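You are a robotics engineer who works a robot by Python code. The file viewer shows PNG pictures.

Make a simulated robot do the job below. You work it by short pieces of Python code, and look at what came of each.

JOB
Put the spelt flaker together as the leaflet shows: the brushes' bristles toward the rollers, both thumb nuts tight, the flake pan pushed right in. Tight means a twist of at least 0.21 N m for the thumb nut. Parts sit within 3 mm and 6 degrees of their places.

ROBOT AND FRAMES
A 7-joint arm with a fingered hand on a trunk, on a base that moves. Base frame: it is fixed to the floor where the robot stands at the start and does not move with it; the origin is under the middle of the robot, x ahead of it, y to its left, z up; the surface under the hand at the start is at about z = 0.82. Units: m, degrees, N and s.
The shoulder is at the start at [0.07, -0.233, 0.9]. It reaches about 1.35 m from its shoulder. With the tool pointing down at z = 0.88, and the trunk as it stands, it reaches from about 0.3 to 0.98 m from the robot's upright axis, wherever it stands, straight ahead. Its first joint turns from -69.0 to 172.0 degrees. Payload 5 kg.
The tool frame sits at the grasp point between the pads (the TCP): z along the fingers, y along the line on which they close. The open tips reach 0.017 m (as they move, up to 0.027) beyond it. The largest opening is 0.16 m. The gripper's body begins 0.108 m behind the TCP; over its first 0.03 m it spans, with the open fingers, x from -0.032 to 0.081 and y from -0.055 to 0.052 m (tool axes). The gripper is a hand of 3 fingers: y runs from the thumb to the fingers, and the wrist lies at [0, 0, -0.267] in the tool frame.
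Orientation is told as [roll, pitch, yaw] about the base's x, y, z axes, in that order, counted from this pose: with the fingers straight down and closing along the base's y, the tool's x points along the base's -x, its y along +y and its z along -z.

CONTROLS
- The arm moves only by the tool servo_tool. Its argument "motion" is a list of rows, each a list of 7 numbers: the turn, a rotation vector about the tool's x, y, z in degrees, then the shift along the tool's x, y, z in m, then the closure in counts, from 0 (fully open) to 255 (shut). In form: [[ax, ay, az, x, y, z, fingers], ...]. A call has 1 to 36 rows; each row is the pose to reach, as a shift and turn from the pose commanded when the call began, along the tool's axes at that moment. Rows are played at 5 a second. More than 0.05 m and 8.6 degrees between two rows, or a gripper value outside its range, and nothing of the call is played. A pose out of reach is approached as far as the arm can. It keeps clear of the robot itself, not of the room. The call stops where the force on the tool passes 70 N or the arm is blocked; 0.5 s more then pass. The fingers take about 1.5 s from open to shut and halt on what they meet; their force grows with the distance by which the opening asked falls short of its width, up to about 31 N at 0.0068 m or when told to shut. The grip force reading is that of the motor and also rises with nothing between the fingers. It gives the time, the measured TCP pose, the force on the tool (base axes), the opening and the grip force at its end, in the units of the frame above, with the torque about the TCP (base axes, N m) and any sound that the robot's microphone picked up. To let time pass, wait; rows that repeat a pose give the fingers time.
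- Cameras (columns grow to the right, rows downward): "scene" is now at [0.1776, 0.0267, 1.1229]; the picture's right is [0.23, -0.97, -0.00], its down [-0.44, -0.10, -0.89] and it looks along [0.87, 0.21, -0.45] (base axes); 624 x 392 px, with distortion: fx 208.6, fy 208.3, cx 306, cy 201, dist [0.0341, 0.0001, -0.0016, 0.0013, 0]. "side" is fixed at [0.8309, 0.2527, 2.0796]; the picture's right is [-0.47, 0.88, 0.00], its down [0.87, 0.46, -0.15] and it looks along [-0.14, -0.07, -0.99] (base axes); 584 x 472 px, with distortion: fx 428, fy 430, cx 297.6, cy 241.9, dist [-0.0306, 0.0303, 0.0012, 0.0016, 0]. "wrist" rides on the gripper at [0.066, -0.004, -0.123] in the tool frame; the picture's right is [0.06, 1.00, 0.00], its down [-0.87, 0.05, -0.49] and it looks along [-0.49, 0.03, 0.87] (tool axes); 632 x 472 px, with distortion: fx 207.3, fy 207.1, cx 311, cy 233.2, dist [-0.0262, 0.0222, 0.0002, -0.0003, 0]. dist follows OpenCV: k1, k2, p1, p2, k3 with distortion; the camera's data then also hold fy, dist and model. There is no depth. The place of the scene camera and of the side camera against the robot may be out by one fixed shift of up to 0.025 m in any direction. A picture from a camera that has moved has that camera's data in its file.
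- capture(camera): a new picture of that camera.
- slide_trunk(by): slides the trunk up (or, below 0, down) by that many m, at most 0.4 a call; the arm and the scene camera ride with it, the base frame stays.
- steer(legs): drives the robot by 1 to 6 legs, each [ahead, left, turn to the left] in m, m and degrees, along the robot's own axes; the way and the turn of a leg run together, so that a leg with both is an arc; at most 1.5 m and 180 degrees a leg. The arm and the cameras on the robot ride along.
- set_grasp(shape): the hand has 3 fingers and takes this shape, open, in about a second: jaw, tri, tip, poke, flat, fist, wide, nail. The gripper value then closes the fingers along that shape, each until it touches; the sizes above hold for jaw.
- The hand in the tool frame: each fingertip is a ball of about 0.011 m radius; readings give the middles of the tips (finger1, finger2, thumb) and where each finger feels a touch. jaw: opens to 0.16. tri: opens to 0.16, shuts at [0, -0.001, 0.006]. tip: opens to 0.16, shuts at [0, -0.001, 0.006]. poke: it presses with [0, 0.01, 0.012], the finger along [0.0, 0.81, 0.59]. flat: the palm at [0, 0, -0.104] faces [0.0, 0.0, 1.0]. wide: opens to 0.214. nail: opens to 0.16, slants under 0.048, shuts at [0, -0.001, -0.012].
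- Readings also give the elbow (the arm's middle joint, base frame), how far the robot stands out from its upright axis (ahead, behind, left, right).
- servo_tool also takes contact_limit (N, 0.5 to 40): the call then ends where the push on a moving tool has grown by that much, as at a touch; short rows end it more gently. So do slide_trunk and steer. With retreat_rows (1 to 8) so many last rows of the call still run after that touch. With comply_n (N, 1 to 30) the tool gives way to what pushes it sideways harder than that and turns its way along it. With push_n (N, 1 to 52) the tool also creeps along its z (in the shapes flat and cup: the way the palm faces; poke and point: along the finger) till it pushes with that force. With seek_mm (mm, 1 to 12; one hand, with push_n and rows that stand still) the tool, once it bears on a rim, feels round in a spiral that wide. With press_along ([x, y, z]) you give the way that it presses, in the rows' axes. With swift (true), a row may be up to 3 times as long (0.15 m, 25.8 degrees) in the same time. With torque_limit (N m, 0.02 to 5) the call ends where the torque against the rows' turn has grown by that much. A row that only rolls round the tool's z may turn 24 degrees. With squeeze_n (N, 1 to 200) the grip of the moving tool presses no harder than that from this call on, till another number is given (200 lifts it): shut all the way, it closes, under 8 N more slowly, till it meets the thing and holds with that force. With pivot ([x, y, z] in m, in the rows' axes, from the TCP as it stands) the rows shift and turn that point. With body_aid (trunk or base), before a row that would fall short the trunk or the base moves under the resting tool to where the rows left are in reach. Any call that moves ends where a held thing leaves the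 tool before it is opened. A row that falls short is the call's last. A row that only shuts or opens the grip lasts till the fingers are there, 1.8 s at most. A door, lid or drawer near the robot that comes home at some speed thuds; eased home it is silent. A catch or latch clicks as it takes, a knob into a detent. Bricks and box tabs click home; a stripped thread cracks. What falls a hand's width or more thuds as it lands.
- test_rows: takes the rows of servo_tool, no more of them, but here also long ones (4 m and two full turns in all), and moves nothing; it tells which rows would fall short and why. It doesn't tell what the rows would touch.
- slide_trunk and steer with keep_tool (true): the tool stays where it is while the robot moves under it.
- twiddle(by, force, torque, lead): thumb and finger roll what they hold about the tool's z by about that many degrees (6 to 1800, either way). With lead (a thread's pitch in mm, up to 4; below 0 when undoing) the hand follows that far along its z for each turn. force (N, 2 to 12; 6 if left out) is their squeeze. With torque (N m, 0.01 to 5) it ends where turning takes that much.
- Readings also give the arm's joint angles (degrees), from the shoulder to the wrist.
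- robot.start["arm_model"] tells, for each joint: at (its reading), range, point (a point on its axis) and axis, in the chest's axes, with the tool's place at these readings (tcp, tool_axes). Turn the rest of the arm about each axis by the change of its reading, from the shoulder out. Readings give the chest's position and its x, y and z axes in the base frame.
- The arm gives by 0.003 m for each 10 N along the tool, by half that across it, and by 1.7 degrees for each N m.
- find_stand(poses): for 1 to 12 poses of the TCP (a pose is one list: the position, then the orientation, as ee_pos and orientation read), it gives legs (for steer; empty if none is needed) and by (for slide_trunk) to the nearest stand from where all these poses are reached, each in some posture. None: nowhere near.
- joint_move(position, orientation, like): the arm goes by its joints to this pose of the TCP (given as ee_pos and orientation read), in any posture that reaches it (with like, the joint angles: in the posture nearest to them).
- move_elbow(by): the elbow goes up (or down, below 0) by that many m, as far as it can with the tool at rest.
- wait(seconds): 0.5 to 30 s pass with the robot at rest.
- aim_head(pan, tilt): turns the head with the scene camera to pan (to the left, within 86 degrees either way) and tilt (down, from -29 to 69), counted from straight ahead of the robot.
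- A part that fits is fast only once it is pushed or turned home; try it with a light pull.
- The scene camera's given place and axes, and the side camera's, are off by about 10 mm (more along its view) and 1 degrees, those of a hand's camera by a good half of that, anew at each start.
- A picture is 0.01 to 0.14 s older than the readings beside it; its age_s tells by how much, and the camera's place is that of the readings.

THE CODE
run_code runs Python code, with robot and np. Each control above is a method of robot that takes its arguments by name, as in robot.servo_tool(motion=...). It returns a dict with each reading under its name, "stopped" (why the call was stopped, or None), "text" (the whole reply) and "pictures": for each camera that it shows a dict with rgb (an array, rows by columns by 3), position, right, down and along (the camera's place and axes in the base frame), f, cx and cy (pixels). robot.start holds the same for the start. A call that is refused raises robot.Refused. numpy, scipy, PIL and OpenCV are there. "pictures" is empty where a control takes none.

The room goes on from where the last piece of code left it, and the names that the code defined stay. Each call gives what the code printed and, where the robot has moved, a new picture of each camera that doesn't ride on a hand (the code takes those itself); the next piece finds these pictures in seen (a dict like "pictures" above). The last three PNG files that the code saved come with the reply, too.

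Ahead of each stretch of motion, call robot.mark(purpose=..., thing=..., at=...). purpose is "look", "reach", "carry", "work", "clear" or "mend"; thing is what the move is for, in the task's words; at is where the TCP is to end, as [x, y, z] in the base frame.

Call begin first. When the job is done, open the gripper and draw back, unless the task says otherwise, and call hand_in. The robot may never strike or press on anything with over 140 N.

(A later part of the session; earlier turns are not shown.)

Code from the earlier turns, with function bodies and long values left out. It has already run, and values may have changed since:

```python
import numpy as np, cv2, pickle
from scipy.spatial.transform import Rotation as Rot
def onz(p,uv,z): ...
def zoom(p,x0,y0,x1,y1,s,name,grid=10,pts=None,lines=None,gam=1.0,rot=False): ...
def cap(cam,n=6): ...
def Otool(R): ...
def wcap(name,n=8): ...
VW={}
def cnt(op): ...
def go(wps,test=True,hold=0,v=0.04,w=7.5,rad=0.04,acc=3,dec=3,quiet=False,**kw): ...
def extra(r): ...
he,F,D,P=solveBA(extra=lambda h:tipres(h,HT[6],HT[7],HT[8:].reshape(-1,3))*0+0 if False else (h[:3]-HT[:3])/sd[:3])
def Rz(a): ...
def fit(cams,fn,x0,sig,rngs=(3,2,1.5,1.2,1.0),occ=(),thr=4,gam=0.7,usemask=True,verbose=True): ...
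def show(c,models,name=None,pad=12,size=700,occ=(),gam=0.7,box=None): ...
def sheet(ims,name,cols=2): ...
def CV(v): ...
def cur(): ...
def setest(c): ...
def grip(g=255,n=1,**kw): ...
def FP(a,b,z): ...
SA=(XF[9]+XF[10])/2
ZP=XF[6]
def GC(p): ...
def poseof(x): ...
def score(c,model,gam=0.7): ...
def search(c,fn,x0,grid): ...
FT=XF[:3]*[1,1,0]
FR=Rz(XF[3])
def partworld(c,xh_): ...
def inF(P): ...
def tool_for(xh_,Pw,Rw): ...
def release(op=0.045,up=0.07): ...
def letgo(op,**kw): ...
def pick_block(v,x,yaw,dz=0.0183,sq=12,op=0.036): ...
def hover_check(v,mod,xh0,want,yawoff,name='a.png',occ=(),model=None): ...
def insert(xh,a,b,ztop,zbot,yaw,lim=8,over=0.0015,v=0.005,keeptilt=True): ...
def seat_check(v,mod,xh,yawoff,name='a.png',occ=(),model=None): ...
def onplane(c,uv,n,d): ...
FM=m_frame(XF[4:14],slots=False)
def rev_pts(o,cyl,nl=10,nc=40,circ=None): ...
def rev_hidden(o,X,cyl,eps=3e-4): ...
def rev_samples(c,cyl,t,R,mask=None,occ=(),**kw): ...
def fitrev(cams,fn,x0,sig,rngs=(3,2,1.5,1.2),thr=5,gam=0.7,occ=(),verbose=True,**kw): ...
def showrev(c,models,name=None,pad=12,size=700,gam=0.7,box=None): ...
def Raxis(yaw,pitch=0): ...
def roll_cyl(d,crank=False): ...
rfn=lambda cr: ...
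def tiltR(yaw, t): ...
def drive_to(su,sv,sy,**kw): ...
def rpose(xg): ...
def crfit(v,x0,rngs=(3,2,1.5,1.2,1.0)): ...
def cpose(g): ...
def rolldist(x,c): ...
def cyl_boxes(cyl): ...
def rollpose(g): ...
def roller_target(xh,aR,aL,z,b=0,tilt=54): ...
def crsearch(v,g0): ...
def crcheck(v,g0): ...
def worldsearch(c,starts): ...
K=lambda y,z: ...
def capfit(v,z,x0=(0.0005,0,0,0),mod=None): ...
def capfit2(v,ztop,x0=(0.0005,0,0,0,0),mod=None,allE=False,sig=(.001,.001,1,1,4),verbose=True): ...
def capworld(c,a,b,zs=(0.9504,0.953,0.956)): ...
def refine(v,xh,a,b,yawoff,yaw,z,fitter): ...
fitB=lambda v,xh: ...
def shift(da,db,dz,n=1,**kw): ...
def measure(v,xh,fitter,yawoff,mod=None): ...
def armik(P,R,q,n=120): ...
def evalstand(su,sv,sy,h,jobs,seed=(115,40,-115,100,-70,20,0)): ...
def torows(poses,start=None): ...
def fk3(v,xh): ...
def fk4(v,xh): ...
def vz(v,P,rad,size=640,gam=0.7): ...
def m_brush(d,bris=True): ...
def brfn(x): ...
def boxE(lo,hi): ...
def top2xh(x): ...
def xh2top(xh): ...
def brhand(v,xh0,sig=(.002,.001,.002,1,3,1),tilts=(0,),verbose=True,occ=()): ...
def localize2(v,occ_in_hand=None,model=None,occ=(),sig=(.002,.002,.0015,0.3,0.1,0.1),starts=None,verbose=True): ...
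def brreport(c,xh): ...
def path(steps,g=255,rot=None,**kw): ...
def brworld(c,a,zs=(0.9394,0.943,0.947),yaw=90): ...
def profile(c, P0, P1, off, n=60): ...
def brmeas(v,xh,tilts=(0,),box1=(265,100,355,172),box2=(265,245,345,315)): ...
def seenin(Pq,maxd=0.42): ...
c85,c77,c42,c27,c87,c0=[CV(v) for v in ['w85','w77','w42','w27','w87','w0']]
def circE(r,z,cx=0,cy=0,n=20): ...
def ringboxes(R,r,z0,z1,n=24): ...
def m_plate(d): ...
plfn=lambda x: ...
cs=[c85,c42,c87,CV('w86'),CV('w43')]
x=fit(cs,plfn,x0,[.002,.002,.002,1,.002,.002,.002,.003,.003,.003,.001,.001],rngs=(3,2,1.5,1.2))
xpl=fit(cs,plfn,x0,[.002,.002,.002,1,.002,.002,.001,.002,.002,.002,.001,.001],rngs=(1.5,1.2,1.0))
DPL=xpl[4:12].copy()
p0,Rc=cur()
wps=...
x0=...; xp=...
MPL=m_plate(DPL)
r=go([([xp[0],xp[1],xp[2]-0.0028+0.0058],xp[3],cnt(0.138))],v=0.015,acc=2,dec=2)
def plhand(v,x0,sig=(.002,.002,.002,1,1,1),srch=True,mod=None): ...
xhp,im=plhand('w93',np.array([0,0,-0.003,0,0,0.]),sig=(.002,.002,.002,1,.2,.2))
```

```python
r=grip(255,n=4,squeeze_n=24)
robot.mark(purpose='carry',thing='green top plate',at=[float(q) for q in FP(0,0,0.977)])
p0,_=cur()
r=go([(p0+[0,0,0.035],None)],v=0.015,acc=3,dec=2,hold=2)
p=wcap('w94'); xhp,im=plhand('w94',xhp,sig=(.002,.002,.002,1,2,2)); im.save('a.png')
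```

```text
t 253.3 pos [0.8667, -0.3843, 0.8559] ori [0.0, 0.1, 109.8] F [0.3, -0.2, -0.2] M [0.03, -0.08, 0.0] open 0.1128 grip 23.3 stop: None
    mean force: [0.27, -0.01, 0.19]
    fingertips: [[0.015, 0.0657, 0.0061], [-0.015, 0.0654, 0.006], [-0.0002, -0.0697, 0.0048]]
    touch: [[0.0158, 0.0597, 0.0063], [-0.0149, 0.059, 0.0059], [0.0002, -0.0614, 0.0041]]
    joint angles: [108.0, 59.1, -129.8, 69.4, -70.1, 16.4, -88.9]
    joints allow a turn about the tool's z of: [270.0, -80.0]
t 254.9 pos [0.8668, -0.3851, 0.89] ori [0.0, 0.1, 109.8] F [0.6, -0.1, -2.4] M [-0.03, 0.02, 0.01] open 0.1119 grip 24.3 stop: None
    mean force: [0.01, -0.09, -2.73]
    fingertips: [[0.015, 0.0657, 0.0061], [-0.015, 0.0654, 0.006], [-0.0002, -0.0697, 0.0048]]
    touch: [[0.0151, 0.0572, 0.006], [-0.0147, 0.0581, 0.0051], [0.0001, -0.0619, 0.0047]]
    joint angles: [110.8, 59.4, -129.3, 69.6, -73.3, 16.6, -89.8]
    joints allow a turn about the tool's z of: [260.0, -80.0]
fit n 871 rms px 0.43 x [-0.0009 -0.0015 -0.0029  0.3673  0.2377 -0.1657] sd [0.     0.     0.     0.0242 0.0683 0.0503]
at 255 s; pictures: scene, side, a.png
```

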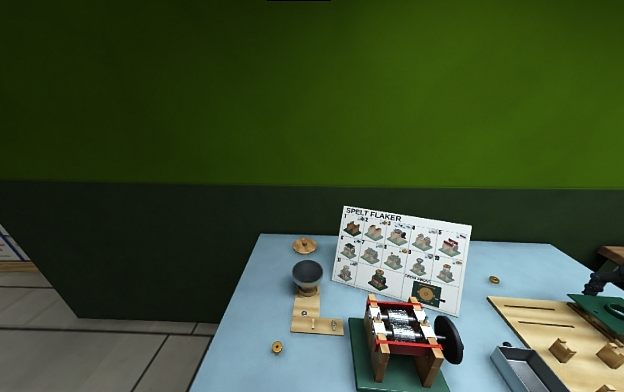

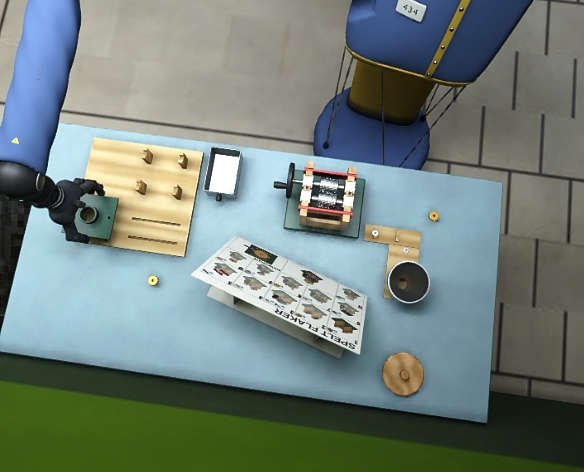

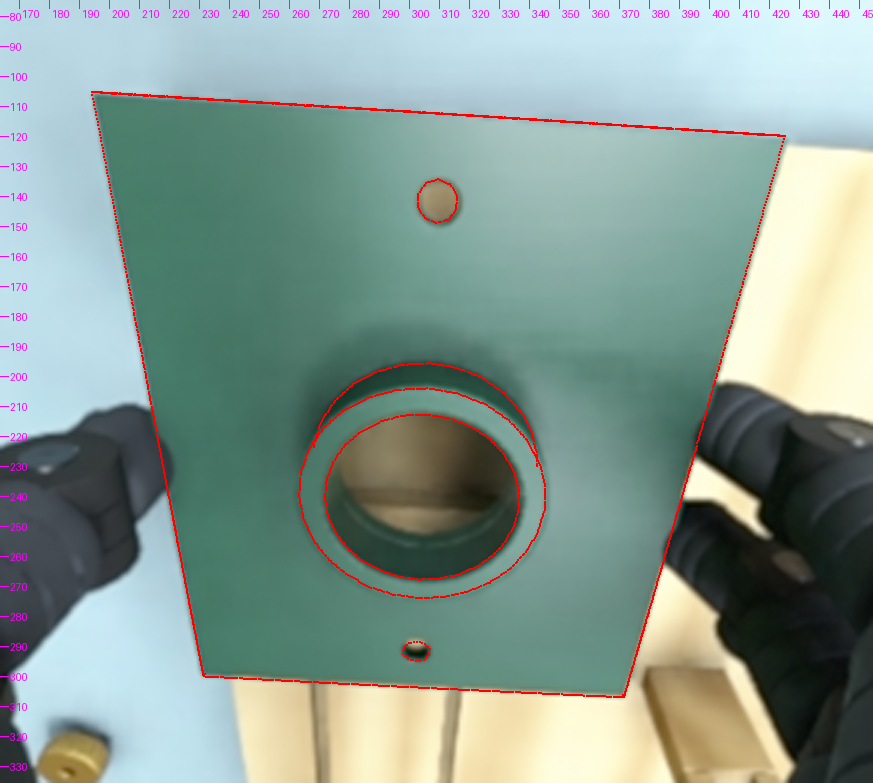

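```python
vsR=['w62','w66','w84','w88','w91','w81']; 
for side,vs_ in ((-1,['w62','w66','w67','w84','w88','w91']),(1,['w62','w72','w73','w76','w68'])):
    cs=[CV(v) for v in vs_]
    fn=lambda x:([[ZP+0.008,x[2],x[3]]],FP(x[0],x[1],0),FR)
    x=fitrev(cs,fn,[0,side*0.0563,0.995,0.003],[.001,.001,.002,.0005],rngs=(2,1.5,1.2),nc=16)
    sheet([showrev(c,[fn(x)],size=400) for c in cs],'a.png' if side<0 else 'b.png',3)
```

```text
fitrev n 166 rms px 0.51 x [-0.0003 -0.0563  0.9951  0.0028] sd [0.0001 0.     0.0001 0.    ]
fitrev n 165 rms px 0.44 x [0.     0.0563 0.993  0.0028] sd [0.0001 0.     0.0002 0.    ]
at 255 s; pictures: a.png, b.png
```

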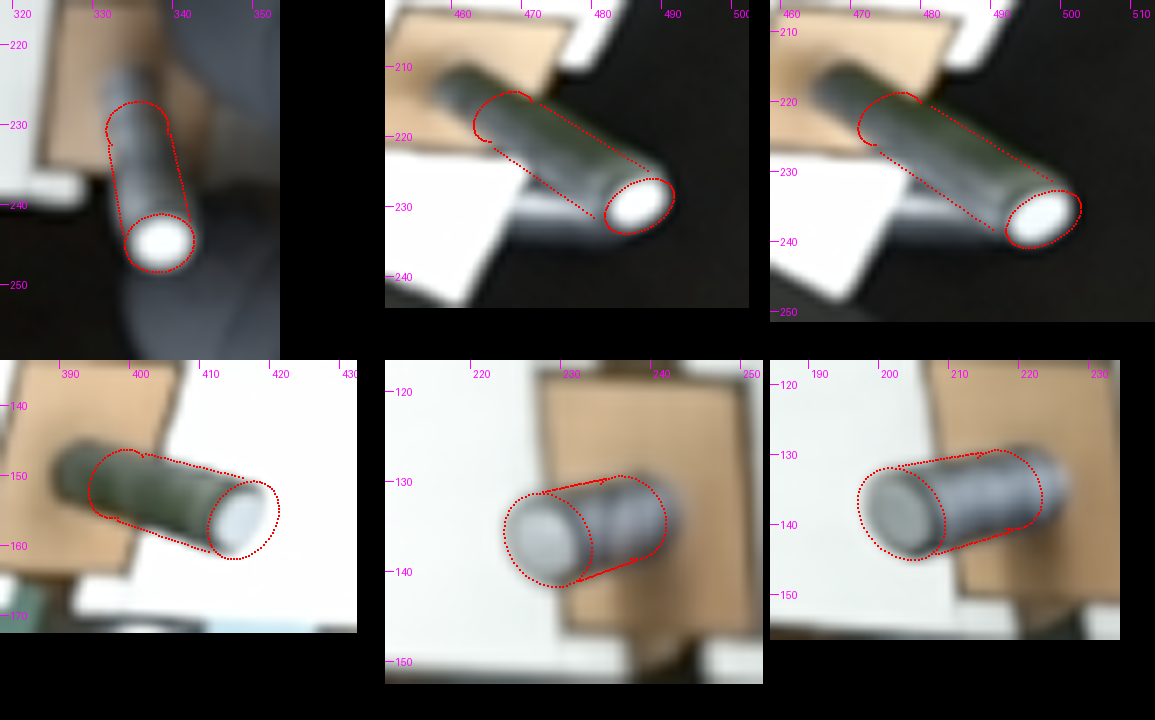

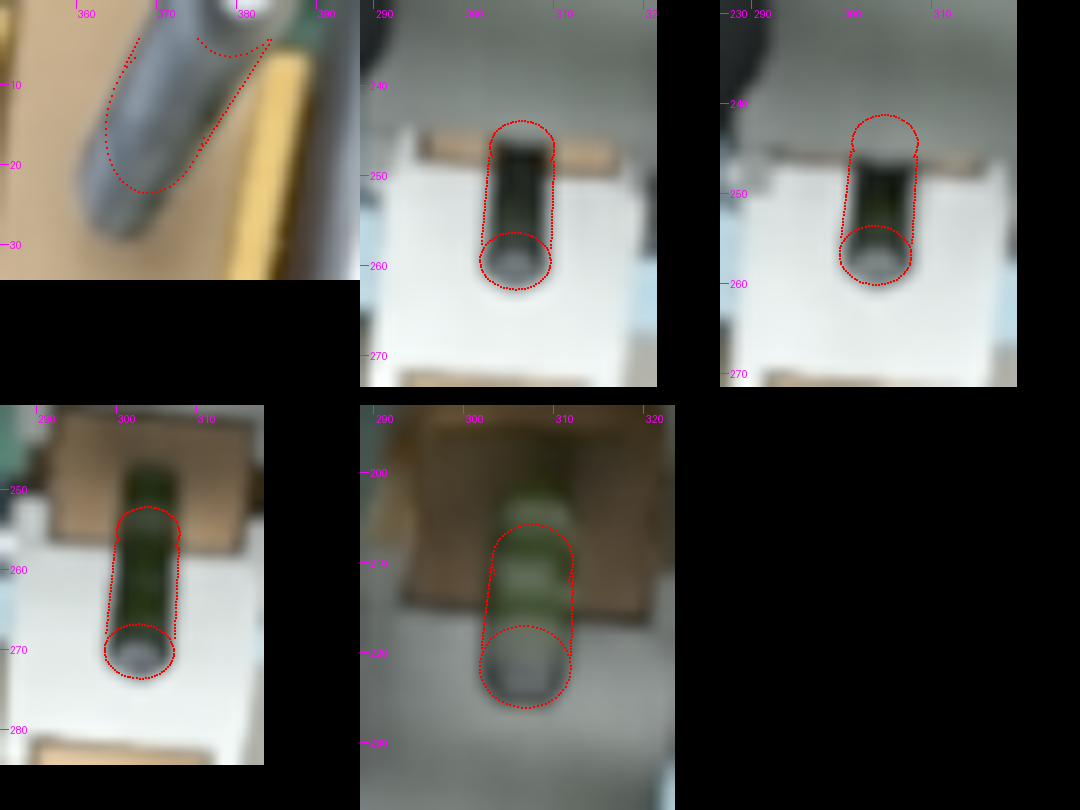

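```python
tp,tR=tool_for(xhp,FP(0,0,0.995+0.0055+0.006),Rz(110)); print(tp,Otool(tR))
off=np.array([-0.0012,-0.0005,0])
p0,Rc=cur()
wps=[([0.82,-0.32,0.955],110),([0.62,-0.05,1.05],110),(tp+off+FR@[0,-0.03,0.04],tR),(tp+off+[0,0,0.022],tR),(tp+off,tR)]
r=go(wps,v=0.032,w=5,rad=0.04,acc=4,dec=6)
p=wcap('w95'); xhp,im=plhand('w95',xhp,sig=(.001,.001,.001,1,1,1),srch=False)
zoom(p,0,0,632,472,2,'b.png',grid=50,gam=0.7)
c=CV('w95'); t,R=partworld(c,xhp); print('plate in frame (by readings)',inF(t),np.degrees(Rot.from_matrix(FR.T@R@Rz(-90)).as_rotvec()))
sheet([zoom(p,295,125,325,160,20,None,gam=0.8,grid=5),zoom(p,287,277,317,307,20,None,gam=0.8,grid=5)],'a.png',2)
```

```text
[0.5157 0.1833 1.0094] [ -0.2388   0.1641 109.6323]
t 260.7 pos [0.5105, 0.1821, 1.0125] ori [-0.3, 0.2, 109.8] F [-0.4, -0.4, -2.8] M [-0.03, 0.04, 0.0] open 0.1117 grip 23.8 stop: None
    fingertips: [[0.015, 0.0657, 0.0061], [-0.015, 0.0654, 0.006], [-0.0002, -0.0697, 0.0048]]
    touch: [[0.0153, 0.058, 0.0054], [-0.0154, 0.0576, 0.0061], [0.0001, -0.0618, 0.0041]]
    joint angles: [122.1, 33.6, -114.6, 133.7, -68.1, 14.6, -1.7]
    joints allow a turn about the tool's z of: [170.0, -170.0]
fit n 621 rms px 0.33 x [-0.0005 -0.0015 -0.0027  0.1444  0.1221  0.2892] sd [0.     0.     0.     0.0232 0.0816 0.0479]
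b.png origin 0 0 scale 2 (u=x0+X/s-.5)
plate in frame (by readings) [-0.0052  0.001   1.0091] [-0.4743 -0.1861 -0.0454]
None origin 295 125 scale 20 (u=x0+X/s-.5)
None origin 287 277 scale 20 (u=x0+X/s-.5)
at 261 s; pictures: scene, side, b.png, a.png
```

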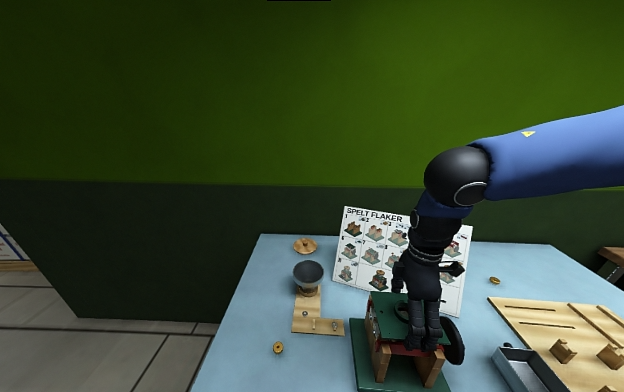

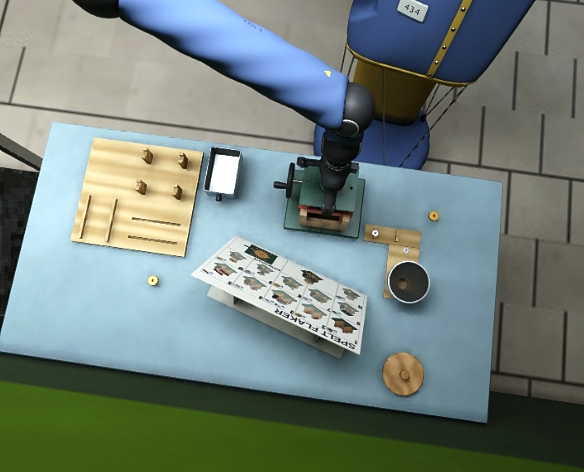

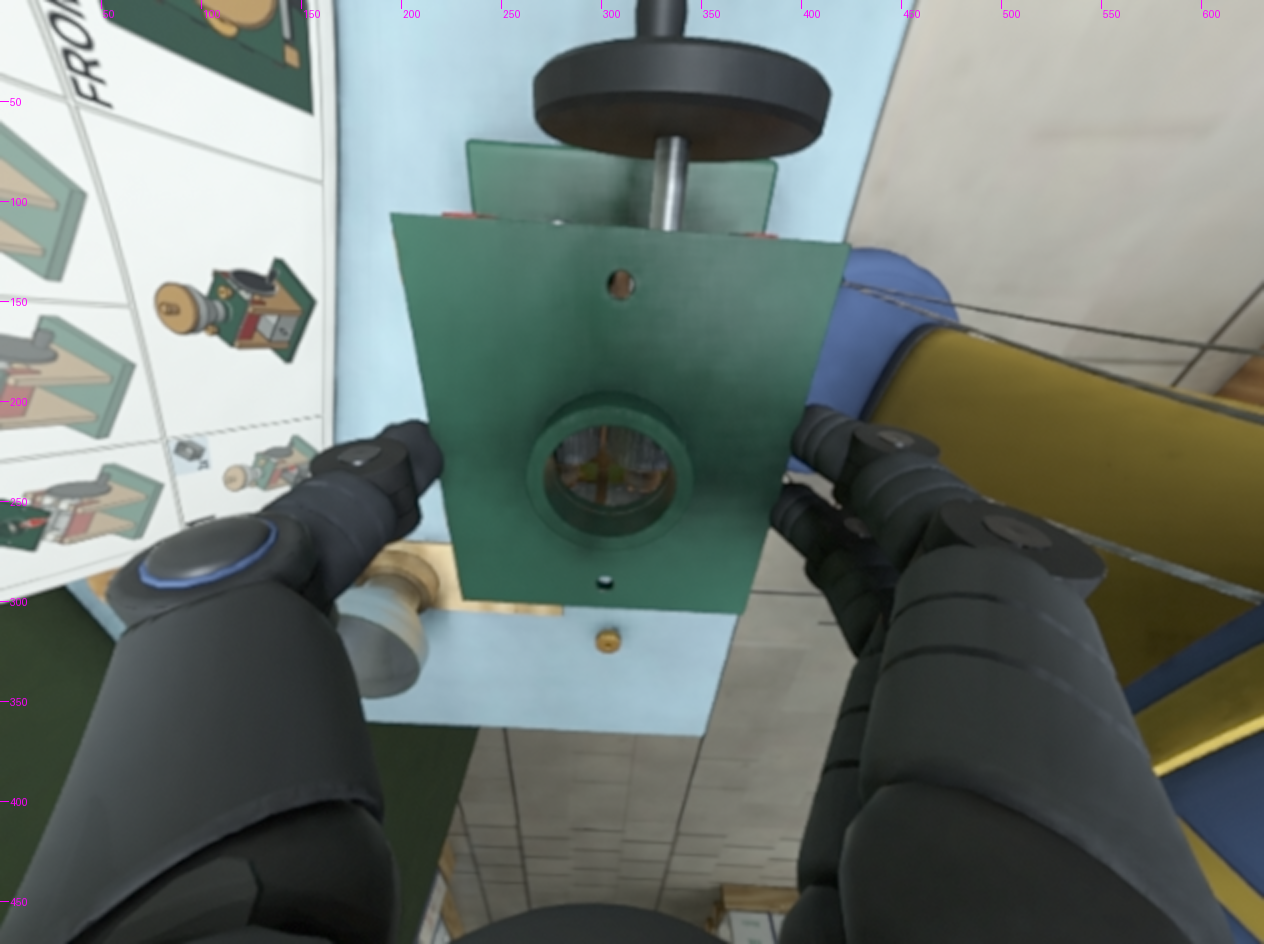

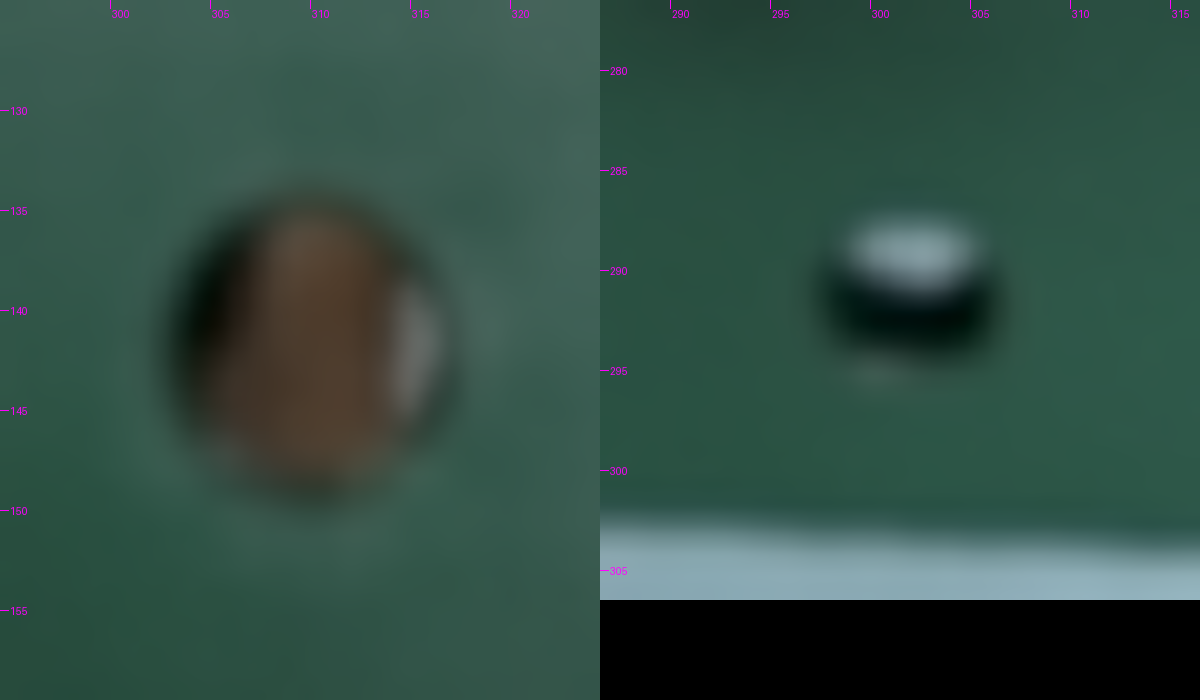

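```python
print(np.unique(np.round(FM[0][:,:,0],4)))
print('post edge seen at',inF(onz(c,(314,142),ZP)[0]))
# base outline and wheel from localised views
bfn=lambda x:(boxE([-x[0],-x[1],x[2]-0.002],[x[0],x[1],x[2]])[[1,3,5,7]],np.array([([-.075,-.065,0.83],[.075,.065,0.968])]),np.r_[FP(x[3],x[4],0)[:2],0],FR)
print(FT, boxE([-1,-1,0],[1,1,1])[[1,3,5,7]][:,:,2].ravel())
csb=[CV(v) for v in ['w62','w65','w66','w72','w73','w88','w89','w81']]
xbase=fit(csb,bfn,[0.09,0.11,0.835,0,0],[.004,.004,.002,.001,.001],rngs=(5,3,2,1.5))
sheet([show(q,[bfn(xbase)],size=600,box=(150,0,560,330)) for q in csb[::2]],'a.png',2)
```

```text
[-0.0751 -0.0558 -0.0486 -0.0338 -0.0074  0.0074  0.0338  0.0486  0.0558  0.0751]
post edge seen at [-0.0077 -0.0517  0.9684]
[0.5174 0.1829 0.    ] [1. 1. 1. 1. 1. 1. 1. 1.]
fit n 1017 rms px 0.49 x [0.0904 0.11   0.8364 0.0001 0.0008] sd [0.0001 0.     0.0002 0.0001 0.    ]
Traceback (most recent call last):
  File "code141", line 8, in <module>
    sheet([show(q,[bfn(xbase)],size=600,box=(150,0,560,330)) for q in csb[::2]],'a.png',2)
           ~~~~^^^^^^^^^^^^^^^^^^^^^^^^^^^^^^^^^^^^^^^^^^^^^
ValueError: zero-size array to reduction operation minimum which has no identity
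at 261 s; pictures: none, as the robot has not moved
```

```python
Eb=boxE([-0.0904,-0.11,0.83],[0.0904,0.11,0.8364])[[1,3,5,7]]+[0,0.0008,0]
Es=np.array([[[-SA+s*0.004,-0.096,0.950],[-SA+s*0.004,-0.072,0.950]] for s in (-1,1)])
MBASE=(Eb,np.array([([-.075,-.065,0.83],[.075,.065,0.968]),([-0.066,-0.108,0.905],[0.025,-0.0975,0.995])]))
def plmeas(v,xh,model=MBASE):
    c,oc=localize2(v,(MPL,xh),model=model,sig=(.002,.002,.0005,0.3,0.02,0.02),starts=[(0,0,0),(0.002,0,0),(-0.002,0,0),(0,0.002,0),(0,-0.002,0)],verbose=False); setest(c)
    t,R=partworld(c,xh); print('D',D[v]); print('plate top in frame',inF(t),np.degrees(Rot.from_matrix(FR.T@R@Rz(-90)).as_rotvec()),'holes',[inF(t+R@np.array([s*0.0563,0,-0.0055])) for s in (-1,1)])
    im=show(c,[(*model,FT,FR),(Es,np.zeros((0,2,3)),FT,FR)],size=900,box=(215,50,410,130),occ=oc)
    q=dict(c); im2=showrev(c,[([[0.994,0.995,0.0021]],FP(0,-0.0563,0),FR),([[0.99,0.994,0.003]],FP(0,-0.0563,0),FR)],size=500,box=(295,127,325,157),gam=0.6)
    sheet([im,im2],'a.png',2); return c,inF(t)
c,pos=plmeas('w95',xhp)
```

```text
D [ 0.0003  0.001  -0.0008  0.     -0.     -0.0049]
plate top in frame [-0.0045  0.0018  1.0083] [-0.4741 -0.1852 -0.3267] holes [array([-0.0048, -0.0545,  1.0032]), array([-0.0042,  0.0581,  1.0023])]
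at 261 s; pictures: a.png
```

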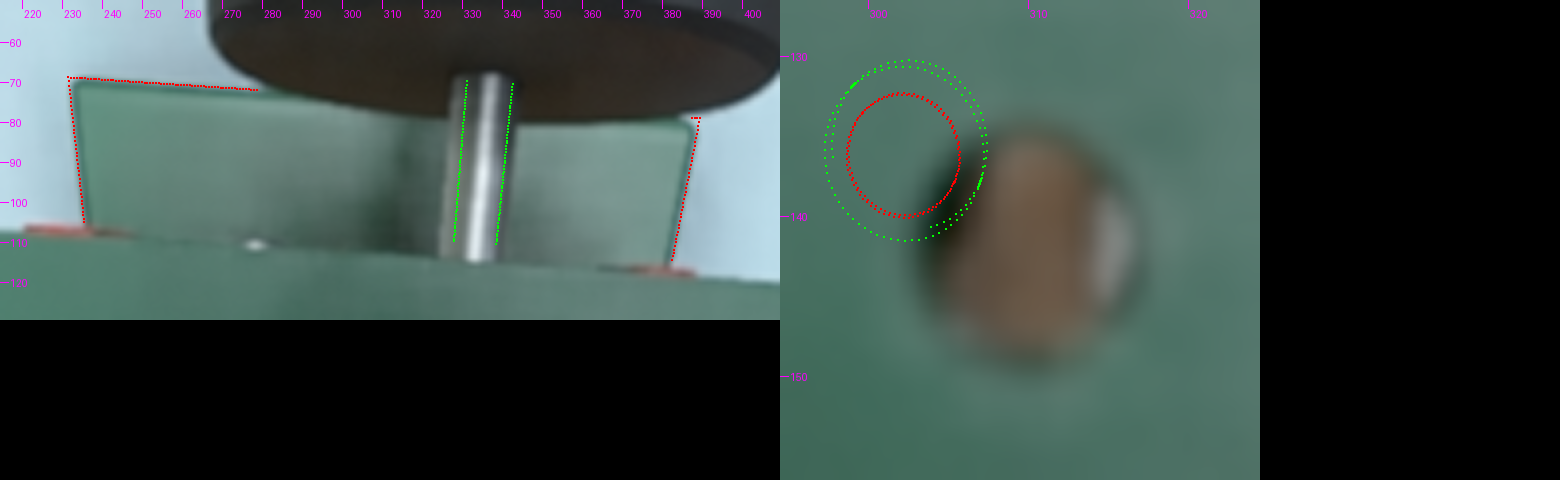

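```python
r=path([(0.002,-0.0008,-0.001),(0.0038,-0.0014,-0.0025),(0.0043,-0.0016,-0.004)],rot=[(0,0,0.1),(0,0,0.2),(0,0,0.2)])
p=wcap('w96'); xhp,im=plhand('w96',xhp,sig=(.001,.001,.001,1,1,1),srch=False)
c,pos=plmeas('w96',xhp)
sheet([zoom(p,295,125,325,160,20,None,gam=0.6,grid=5),zoom(p,287,277,317,307,20,None,gam=0.6,grid=5)],'b.png',2)
```

```text
t 261.6 pos [0.5138, 0.1816, 1.0065] ori [-0.2, 0.1, 110.4] F [0.2, -0.6, -3.0] M [-0.01, 0.04, 0.01] open 0.1117 grip 23.8 stop: None
   F in frame [-0.0172 -0.6322 -3.    ] M [0.0043 0.041  0.01  ]
fit n 648 rms px 0.30 x [-0.0005 -0.0014 -0.0027  0.1673  0.0513  0.2714] sd [0.     0.     0.     0.0215 0.0871 0.048 ]
D [ 0.0011  0.0005  0.0007 -0.     -0.     -0.0023]
plate top in frame [-0.0007 -0.0006  1.004 ] [-0.3489 -0.1544  0.4074] holes [array([-0.0003, -0.057 ,  0.9989]), array([-0.0011,  0.0556,  0.9982])]
None origin 295 125 scale 20 (u=x0+X/s-.5)
None origin 287 277 scale 20 (u=x0+X/s-.5)
at 262 s; pictures: scene, side, a.png, b.png
```

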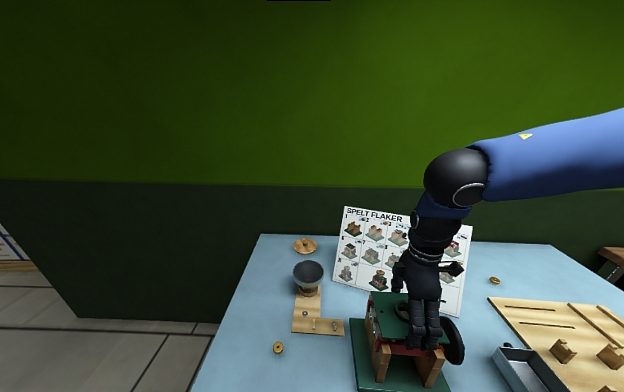

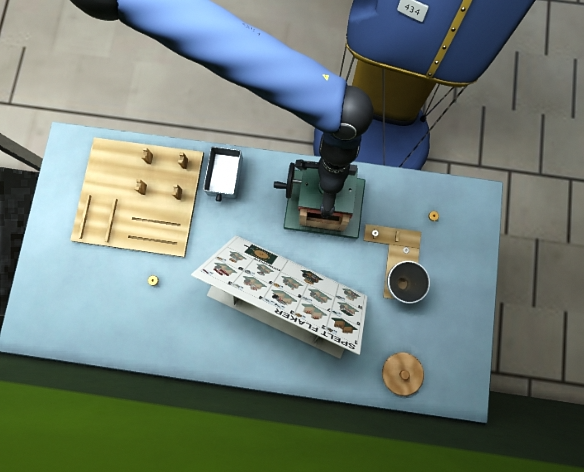

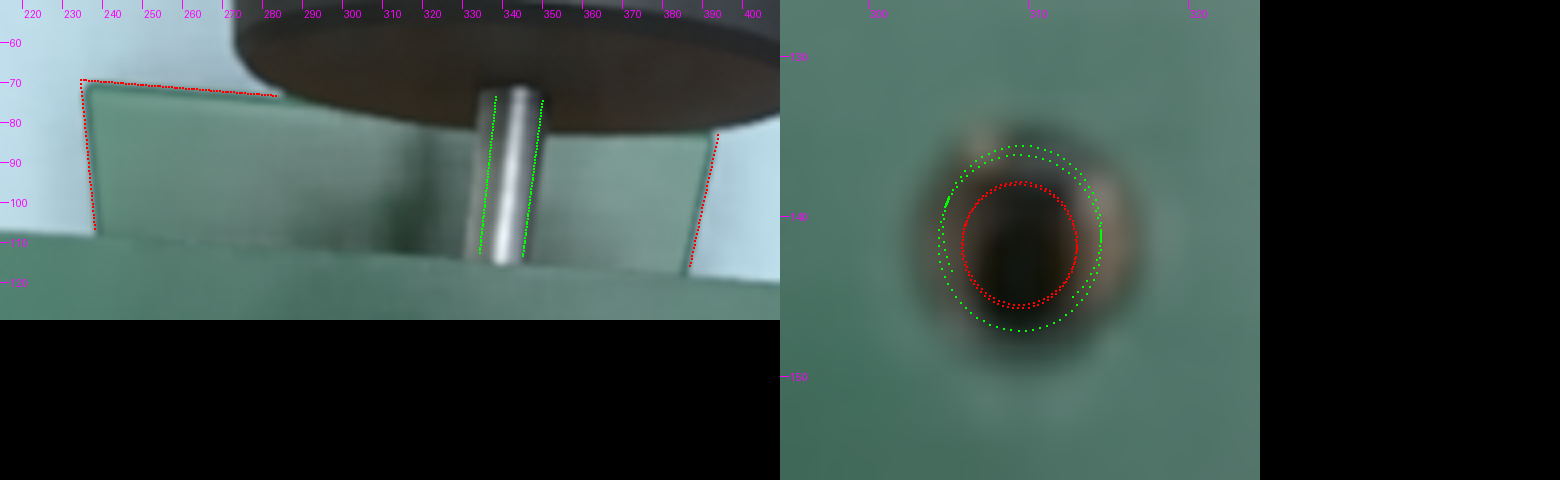

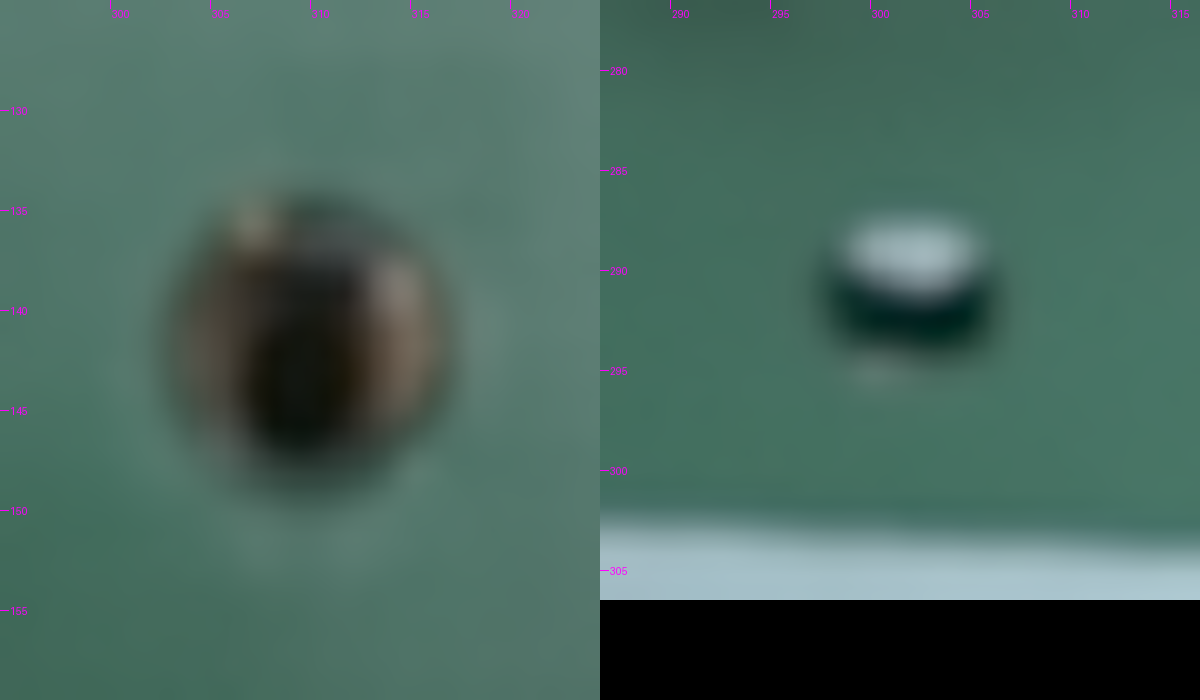

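```python
st=[(0.0004,0.0008,-0.0008),(0.0005,0.0011,-0.002),(0.0005,0.0011,-0.0035),(0.0005,0.0011,-0.005),(0.0005,0.0011,-0.007),(0.0005,0.0011,-0.010),(0.0005,0.0011,-0.014),(0.0005,0.0011,-0.018),(0.0005,0.0011,-0.022),(0.0005,0.0011,-0.026),(0.0005,0.0011,-0.029),(0.0005,0.0011,-0.031),(0.0005,0.0011,-0.0325)]
r=path(st,rot=(0,0,-0.25),contact_limit=3.5)
p=wcap('w97'); xhp,im=plhand('w97',xhp,sig=(.001,.001,.001,1,2,2),srch=False)
c,pos=plmeas('w97',xhp)
sheet([zoom(p,295,125,325,160,20,None,gam=0.6,grid=5),zoom(p,282,277,322,317,15,None,gam=0.6,grid=5)],'b.png',2)
```

```text
t 264.7 pos [0.5138, 0.1818, 0.9771] ori [-0.2, -0.1, 110.0] F [-0.6, 1.3, -2.0] M [0.0, 0.04, 0.0] open 0.1113 grip 24.0 stop: stopped in row 13: the force on the tool changed by as much as was asked; the commanded pose now lies on the row's line, as far along as the tool got
   F in frame [-0.1193  1.4268 -2.    ] M [0.0137 0.0376 0.    ]
fit n 622 rms px 0.33 x [-0.0003 -0.0018 -0.0027  0.1347  0.1989  0.468 ] sd [0.     0.0001 0.     0.0228 0.0913 0.0441]
D [ 0.0018  0.0006  0.0003 -0.     -0.     -0.0014]
plate top in frame [-0.0001 -0.0001  0.9757] [-0.3963  0.0219 -0.0229] holes [array([-0.0002, -0.0564,  0.9706]), array([-0.0001,  0.0562,  0.9698])]
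None origin 295 125 scale 20 (u=x0+X/s-.5)
None origin 282 277 scale 15 (u=x0+X/s-.5)
at 265 s; pictures: scene, side, a.png, b.png
```

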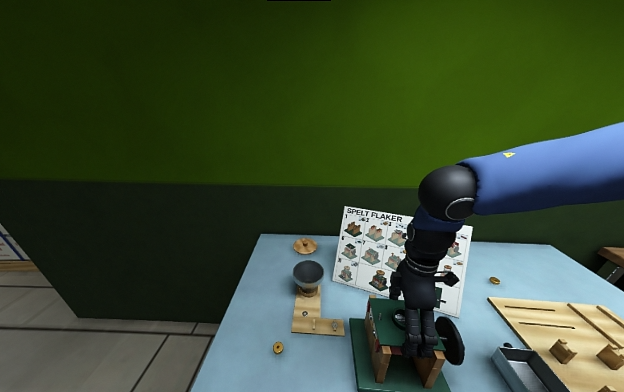

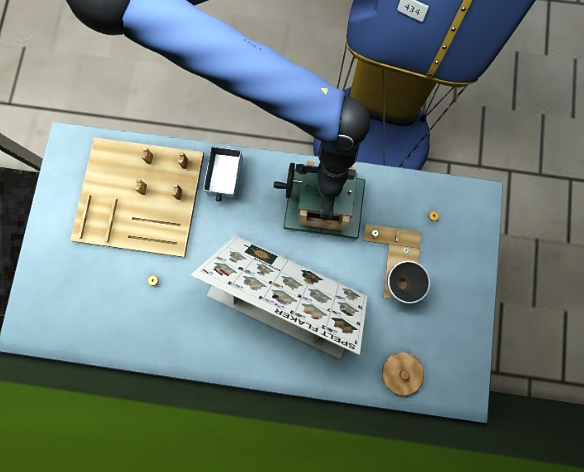

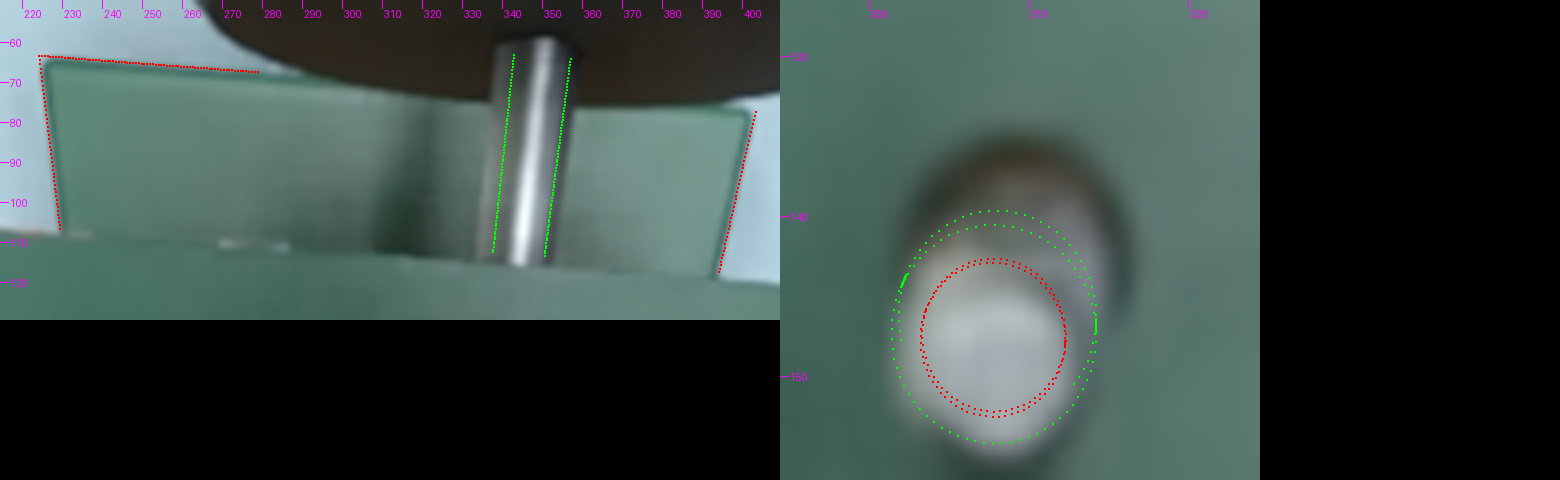

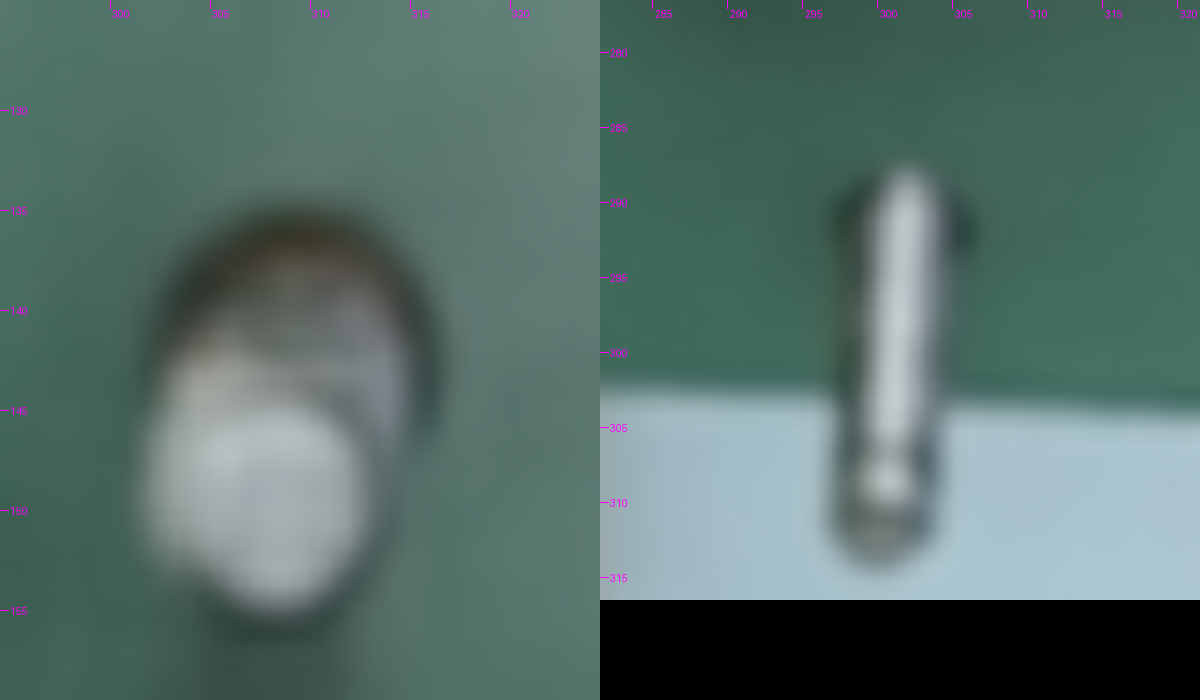

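```python
r=letgo(0.134); extra(r)
p=wcap('w98'); xhp2,im=plhand('w98',xhp,sig=(.002,.002,.002,1,2,2),srch=True)
c,pos=plmeas('w98',xhp2)
# stud tips relative to the plate
g=GC(VW['w98']); t,R=poseof(xhp2)
fn=lambda x:([[0.004,x[2],0.003,0.0563+x[0],x[1]]],t,R)
x=fitrev([g],fn,[0,0,0.021],[.0002,.0005,.003],rngs=(2,1.5,1.2),nc=16); showrev(g,[fn(x)],'b.png',size=500)
sc=cap('scene',10); zoom(sc,350,280,470,375,8,'c.png',gam=0.7)
```

```text
t 266.1 pos [0.5137, 0.1813, 0.9768] ori [-0.2, -0.1, 110.0] F [0.0, -0.2, -1.3] M [0.0, 0.01, 0.03] open 0.1346 grip 0.1 stop: None
    mean force: [0.09, 0.58, -0.39]
    fingertips: [[0.0148, 0.0769, 0.007], [-0.0157, 0.0765, 0.0068], [-0.0001, -0.0792, 0.0051]]
    joint angles: [119.2, 33.3, -116.3, 133.0, -67.1, 11.0, -2.5]
    joints allow a turn about the tool's z of: [170.0, -170.0]
fit n 693 rms px 0.30 x [ 0.     -0.0021 -0.0024  0.1354  0.2382  0.4271] sd [0.     0.     0.     0.0219 0.092  0.0433]
D [ 0.002   0.0008  0.0003 -0.     -0.     -0.0034]
plate top in frame [0.0001 0.     0.9757] [-0.3594  0.0382 -0.14  ] holes [array([-0.    , -0.0563,  0.9705]), array([0.0002, 0.0563, 0.9698])]
fitrev n 35 rms px 0.55 x [0.     0.     0.0197] sd [0.0002 0.0001 0.0003]
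c.png origin 350 280 scale 8 (u=x0+X/s-.5)
at 266 s; pictures: scene, side, a.png, b.png, c.png
```

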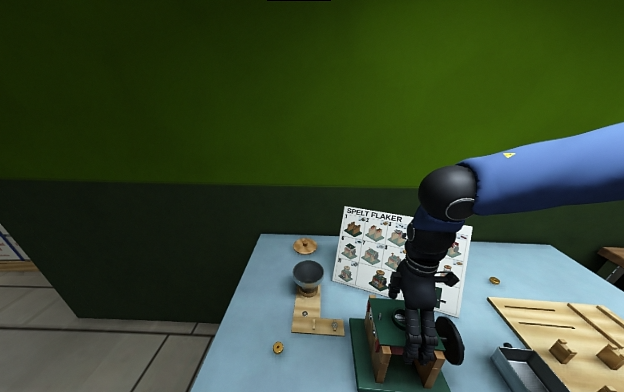

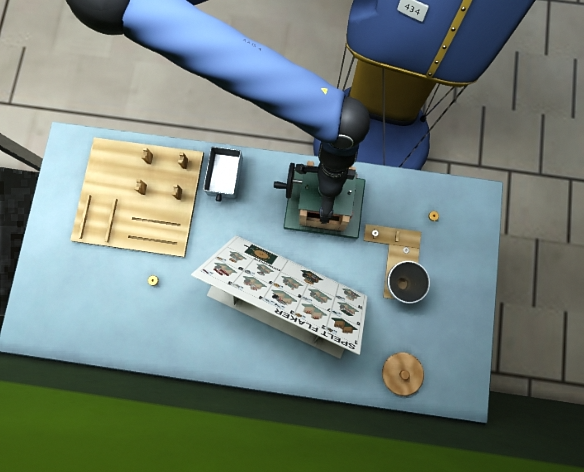

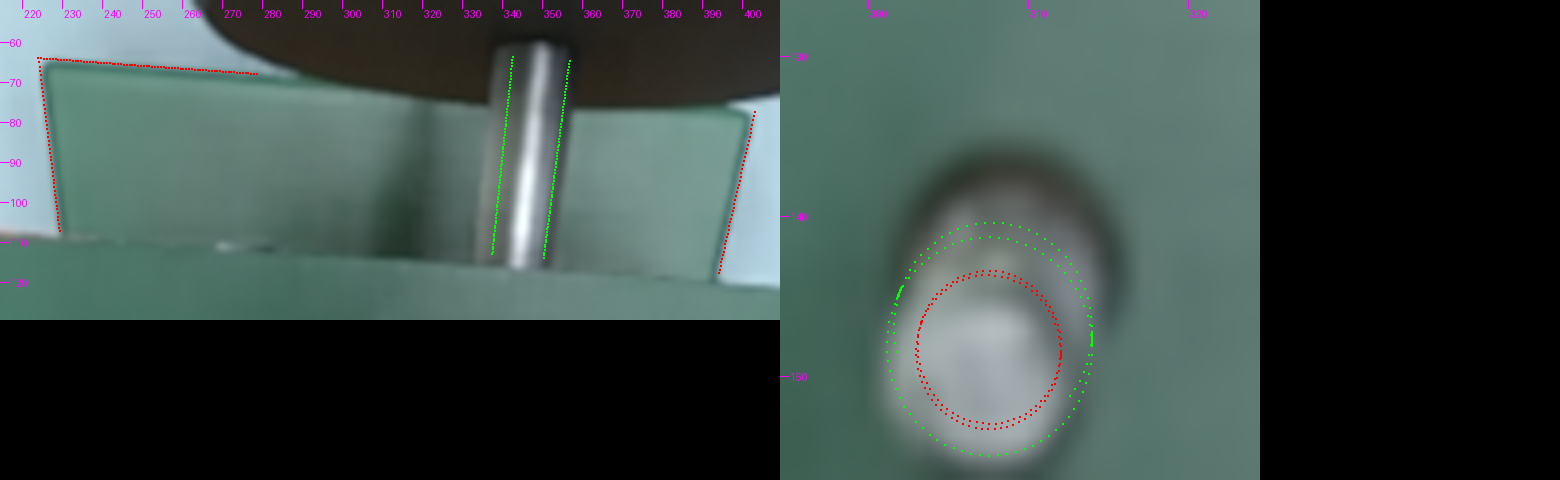

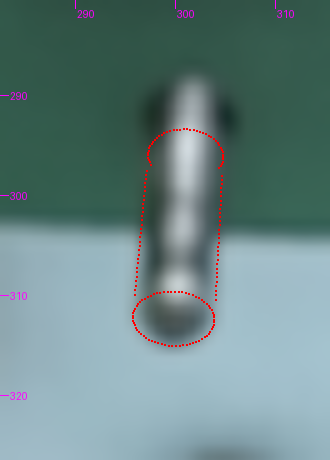

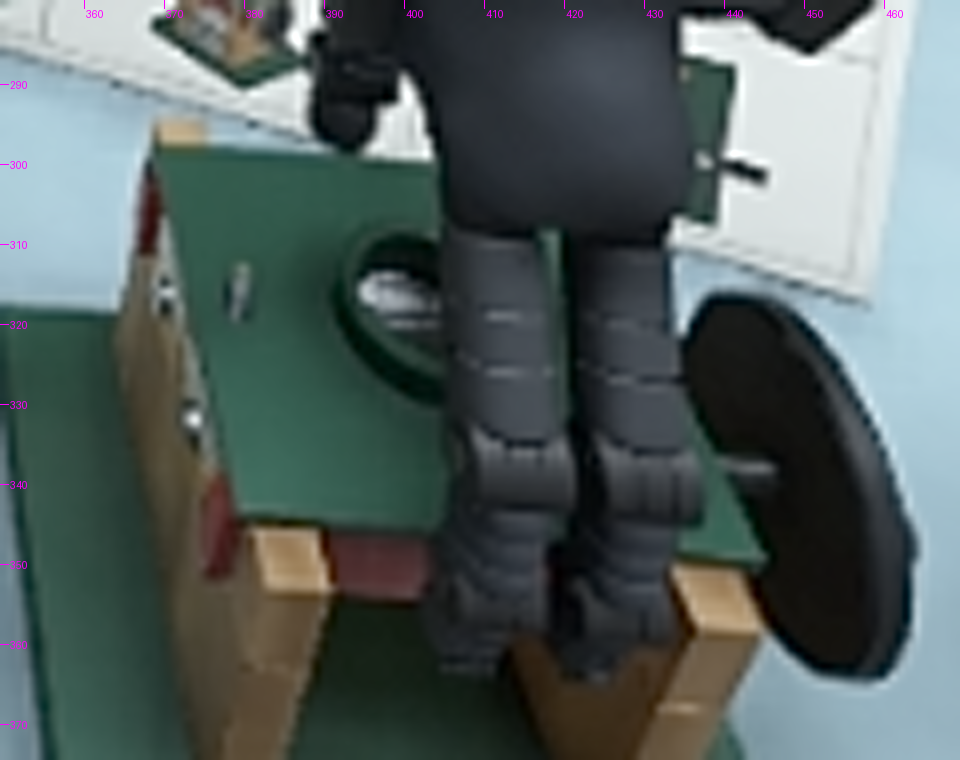

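```python
W1=np.array([0.5259,0.3531,0.834]); W2=np.array([0.5269,0.4556,0.827])
print('W1'); v1=seenin(W1,0.36); print('W2'); v2=seenin(W2,0.36)
```

```text
W1
w4 [247. 190.] 0.36 [0.406 0.26  1.16 ]
w9 [227.  94.] 0.301 [0.547 0.256 1.118]
w10 [221.  93.] 0.291 [0.545 0.252 1.106]
w11 [215.  89.] 0.272 [0.544 0.254 1.086]
w12 [207.  89.] 0.254 [0.544 0.253 1.067]
w15 [232. 134.] 0.297 [0.583 0.269 1.113]
w16 [215. 136.] 0.254 [0.582 0.267 1.066]
w18 [333. 402.] 0.351 [0.451 0.673 0.959]
w19 [122.  80.] 0.349 [0.58  0.149 1.112]
w20 [74. 69.] 0.316 [0.581 0.146 1.067]
w25 [476. 227.] 0.337 [0.49  0.113 1.067]
w30 [275. 275.] 0.344 [0.561 0.125 1.088]
w31 [276. 282.] 0.334 [0.562 0.125 1.075]
w32 [276. 283.] 0.333 [0.561 0.125 1.074]
w40 [328. 298.] 0.36 [0.399 0.095 1.051]
w51 [459. 230.] 0.357 [0.501 0.118 1.101]
w52 [459. 229.] 0.357 [0.501 0.118 1.101]
w53 [246. 285.] 0.238 [0.362 0.298 0.998]
w54 [240. 311.] 0.217 [0.362 0.297 0.964]
w55 [240. 312.] 0.216 [0.362 0.297 0.963]
w65 [229.  96.] 0.296 [0.547 0.256 1.113]
w66 [227.  94.] 0.294 [0.547 0.255 1.11 ]
w67 [223.  93.] 0.286 [0.547 0.254 1.101]
w68 [222.  93.] 0.282 [0.547 0.254 1.098]
w72 [233. 132.] 0.298 [0.583 0.269 1.115]
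w73 [233. 128.] 0.297 [0.58  0.267 1.113]
w74 [233. 129.] 0.296 [0.58  0.268 1.113]
w75 [230. 131.] 0.291 [0.583 0.269 1.107]
w76 [227. 129.] 0.284 [0.581 0.268 1.099]
w83 [283. 271.] 0.356 [0.608 0.143 1.109]
w84 [283. 274.] 0.351 [0.609 0.142 1.102]
w97 [264. 270.] 0.355 [0.539 0.117 1.098]
w98 [264. 271.] 0.355 [0.539 0.116 1.098]
W2
w5 [82. 26.] 0.252 [0.384 0.378 1.02 ]
w9 [131.  43.] 0.353 [0.547 0.256 1.118]
w10 [119.  41.] 0.346 [0.545 0.252 1.106]
w11 [101.  29.] 0.329 [0.544 0.254 1.086]
w12 [79. 21.] 0.314 [0.544 0.253 1.067]
w15 [146.  93.] 0.346 [0.583 0.269 1.113]
w16 [108.  86.] 0.31 [0.582 0.267 1.066]
w17 [352. 326.] 0.287 [0.447 0.676 0.992]
w18 [352. 352.] 0.265 [0.451 0.673 0.959]
w53 [315. 323.] 0.285 [0.362 0.298 0.998]
w54 [319. 348.] 0.267 [0.362 0.297 0.964]
w55 [319. 349.] 0.266 [0.362 0.297 0.963]
w63 [133. 260.] 0.274 [0.328 0.546 0.991]
w64 [105. 284.] 0.259 [0.324 0.546 0.96 ]
w65 [133.  45.] 0.349 [0.547 0.256 1.113]
w66 [129.  40.] 0.348 [0.547 0.255 1.11 ]
w67 [121.  37.] 0.341 [0.547 0.254 1.101]
w68 [117.  35.] 0.338 [0.547 0.254 1.098]
w70 [281. 344.] 0.302 [0.624 0.696 0.983]
w71 [277. 360.] 0.288 [0.623 0.69  0.964]
w72 [148.  88.] 0.347 [0.583 0.269 1.115]
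w73 [147.  83.] 0.347 [0.58  0.267 1.113]
w74 [147.  83.] 0.346 [0.58  0.268 1.113]
w75 [142.  84.] 0.341 [0.583 0.269 1.107]
w76 [135.  80.] 0.335 [0.581 0.268 1.099]
at 266 s; pictures: none, as the robot has not moved
```

```python
sheet([vz(v,W1,0.022,480) for v in ['w12','w16','w54','w20','w76','w68']],'a.png',3)
sheet([vz(v,W2,0.022,480) for v in ['w5','w16','w54','w18','w71','w76']],'b.png',3)
```

```text
at 266 s; pictures: a.png, b.png
```

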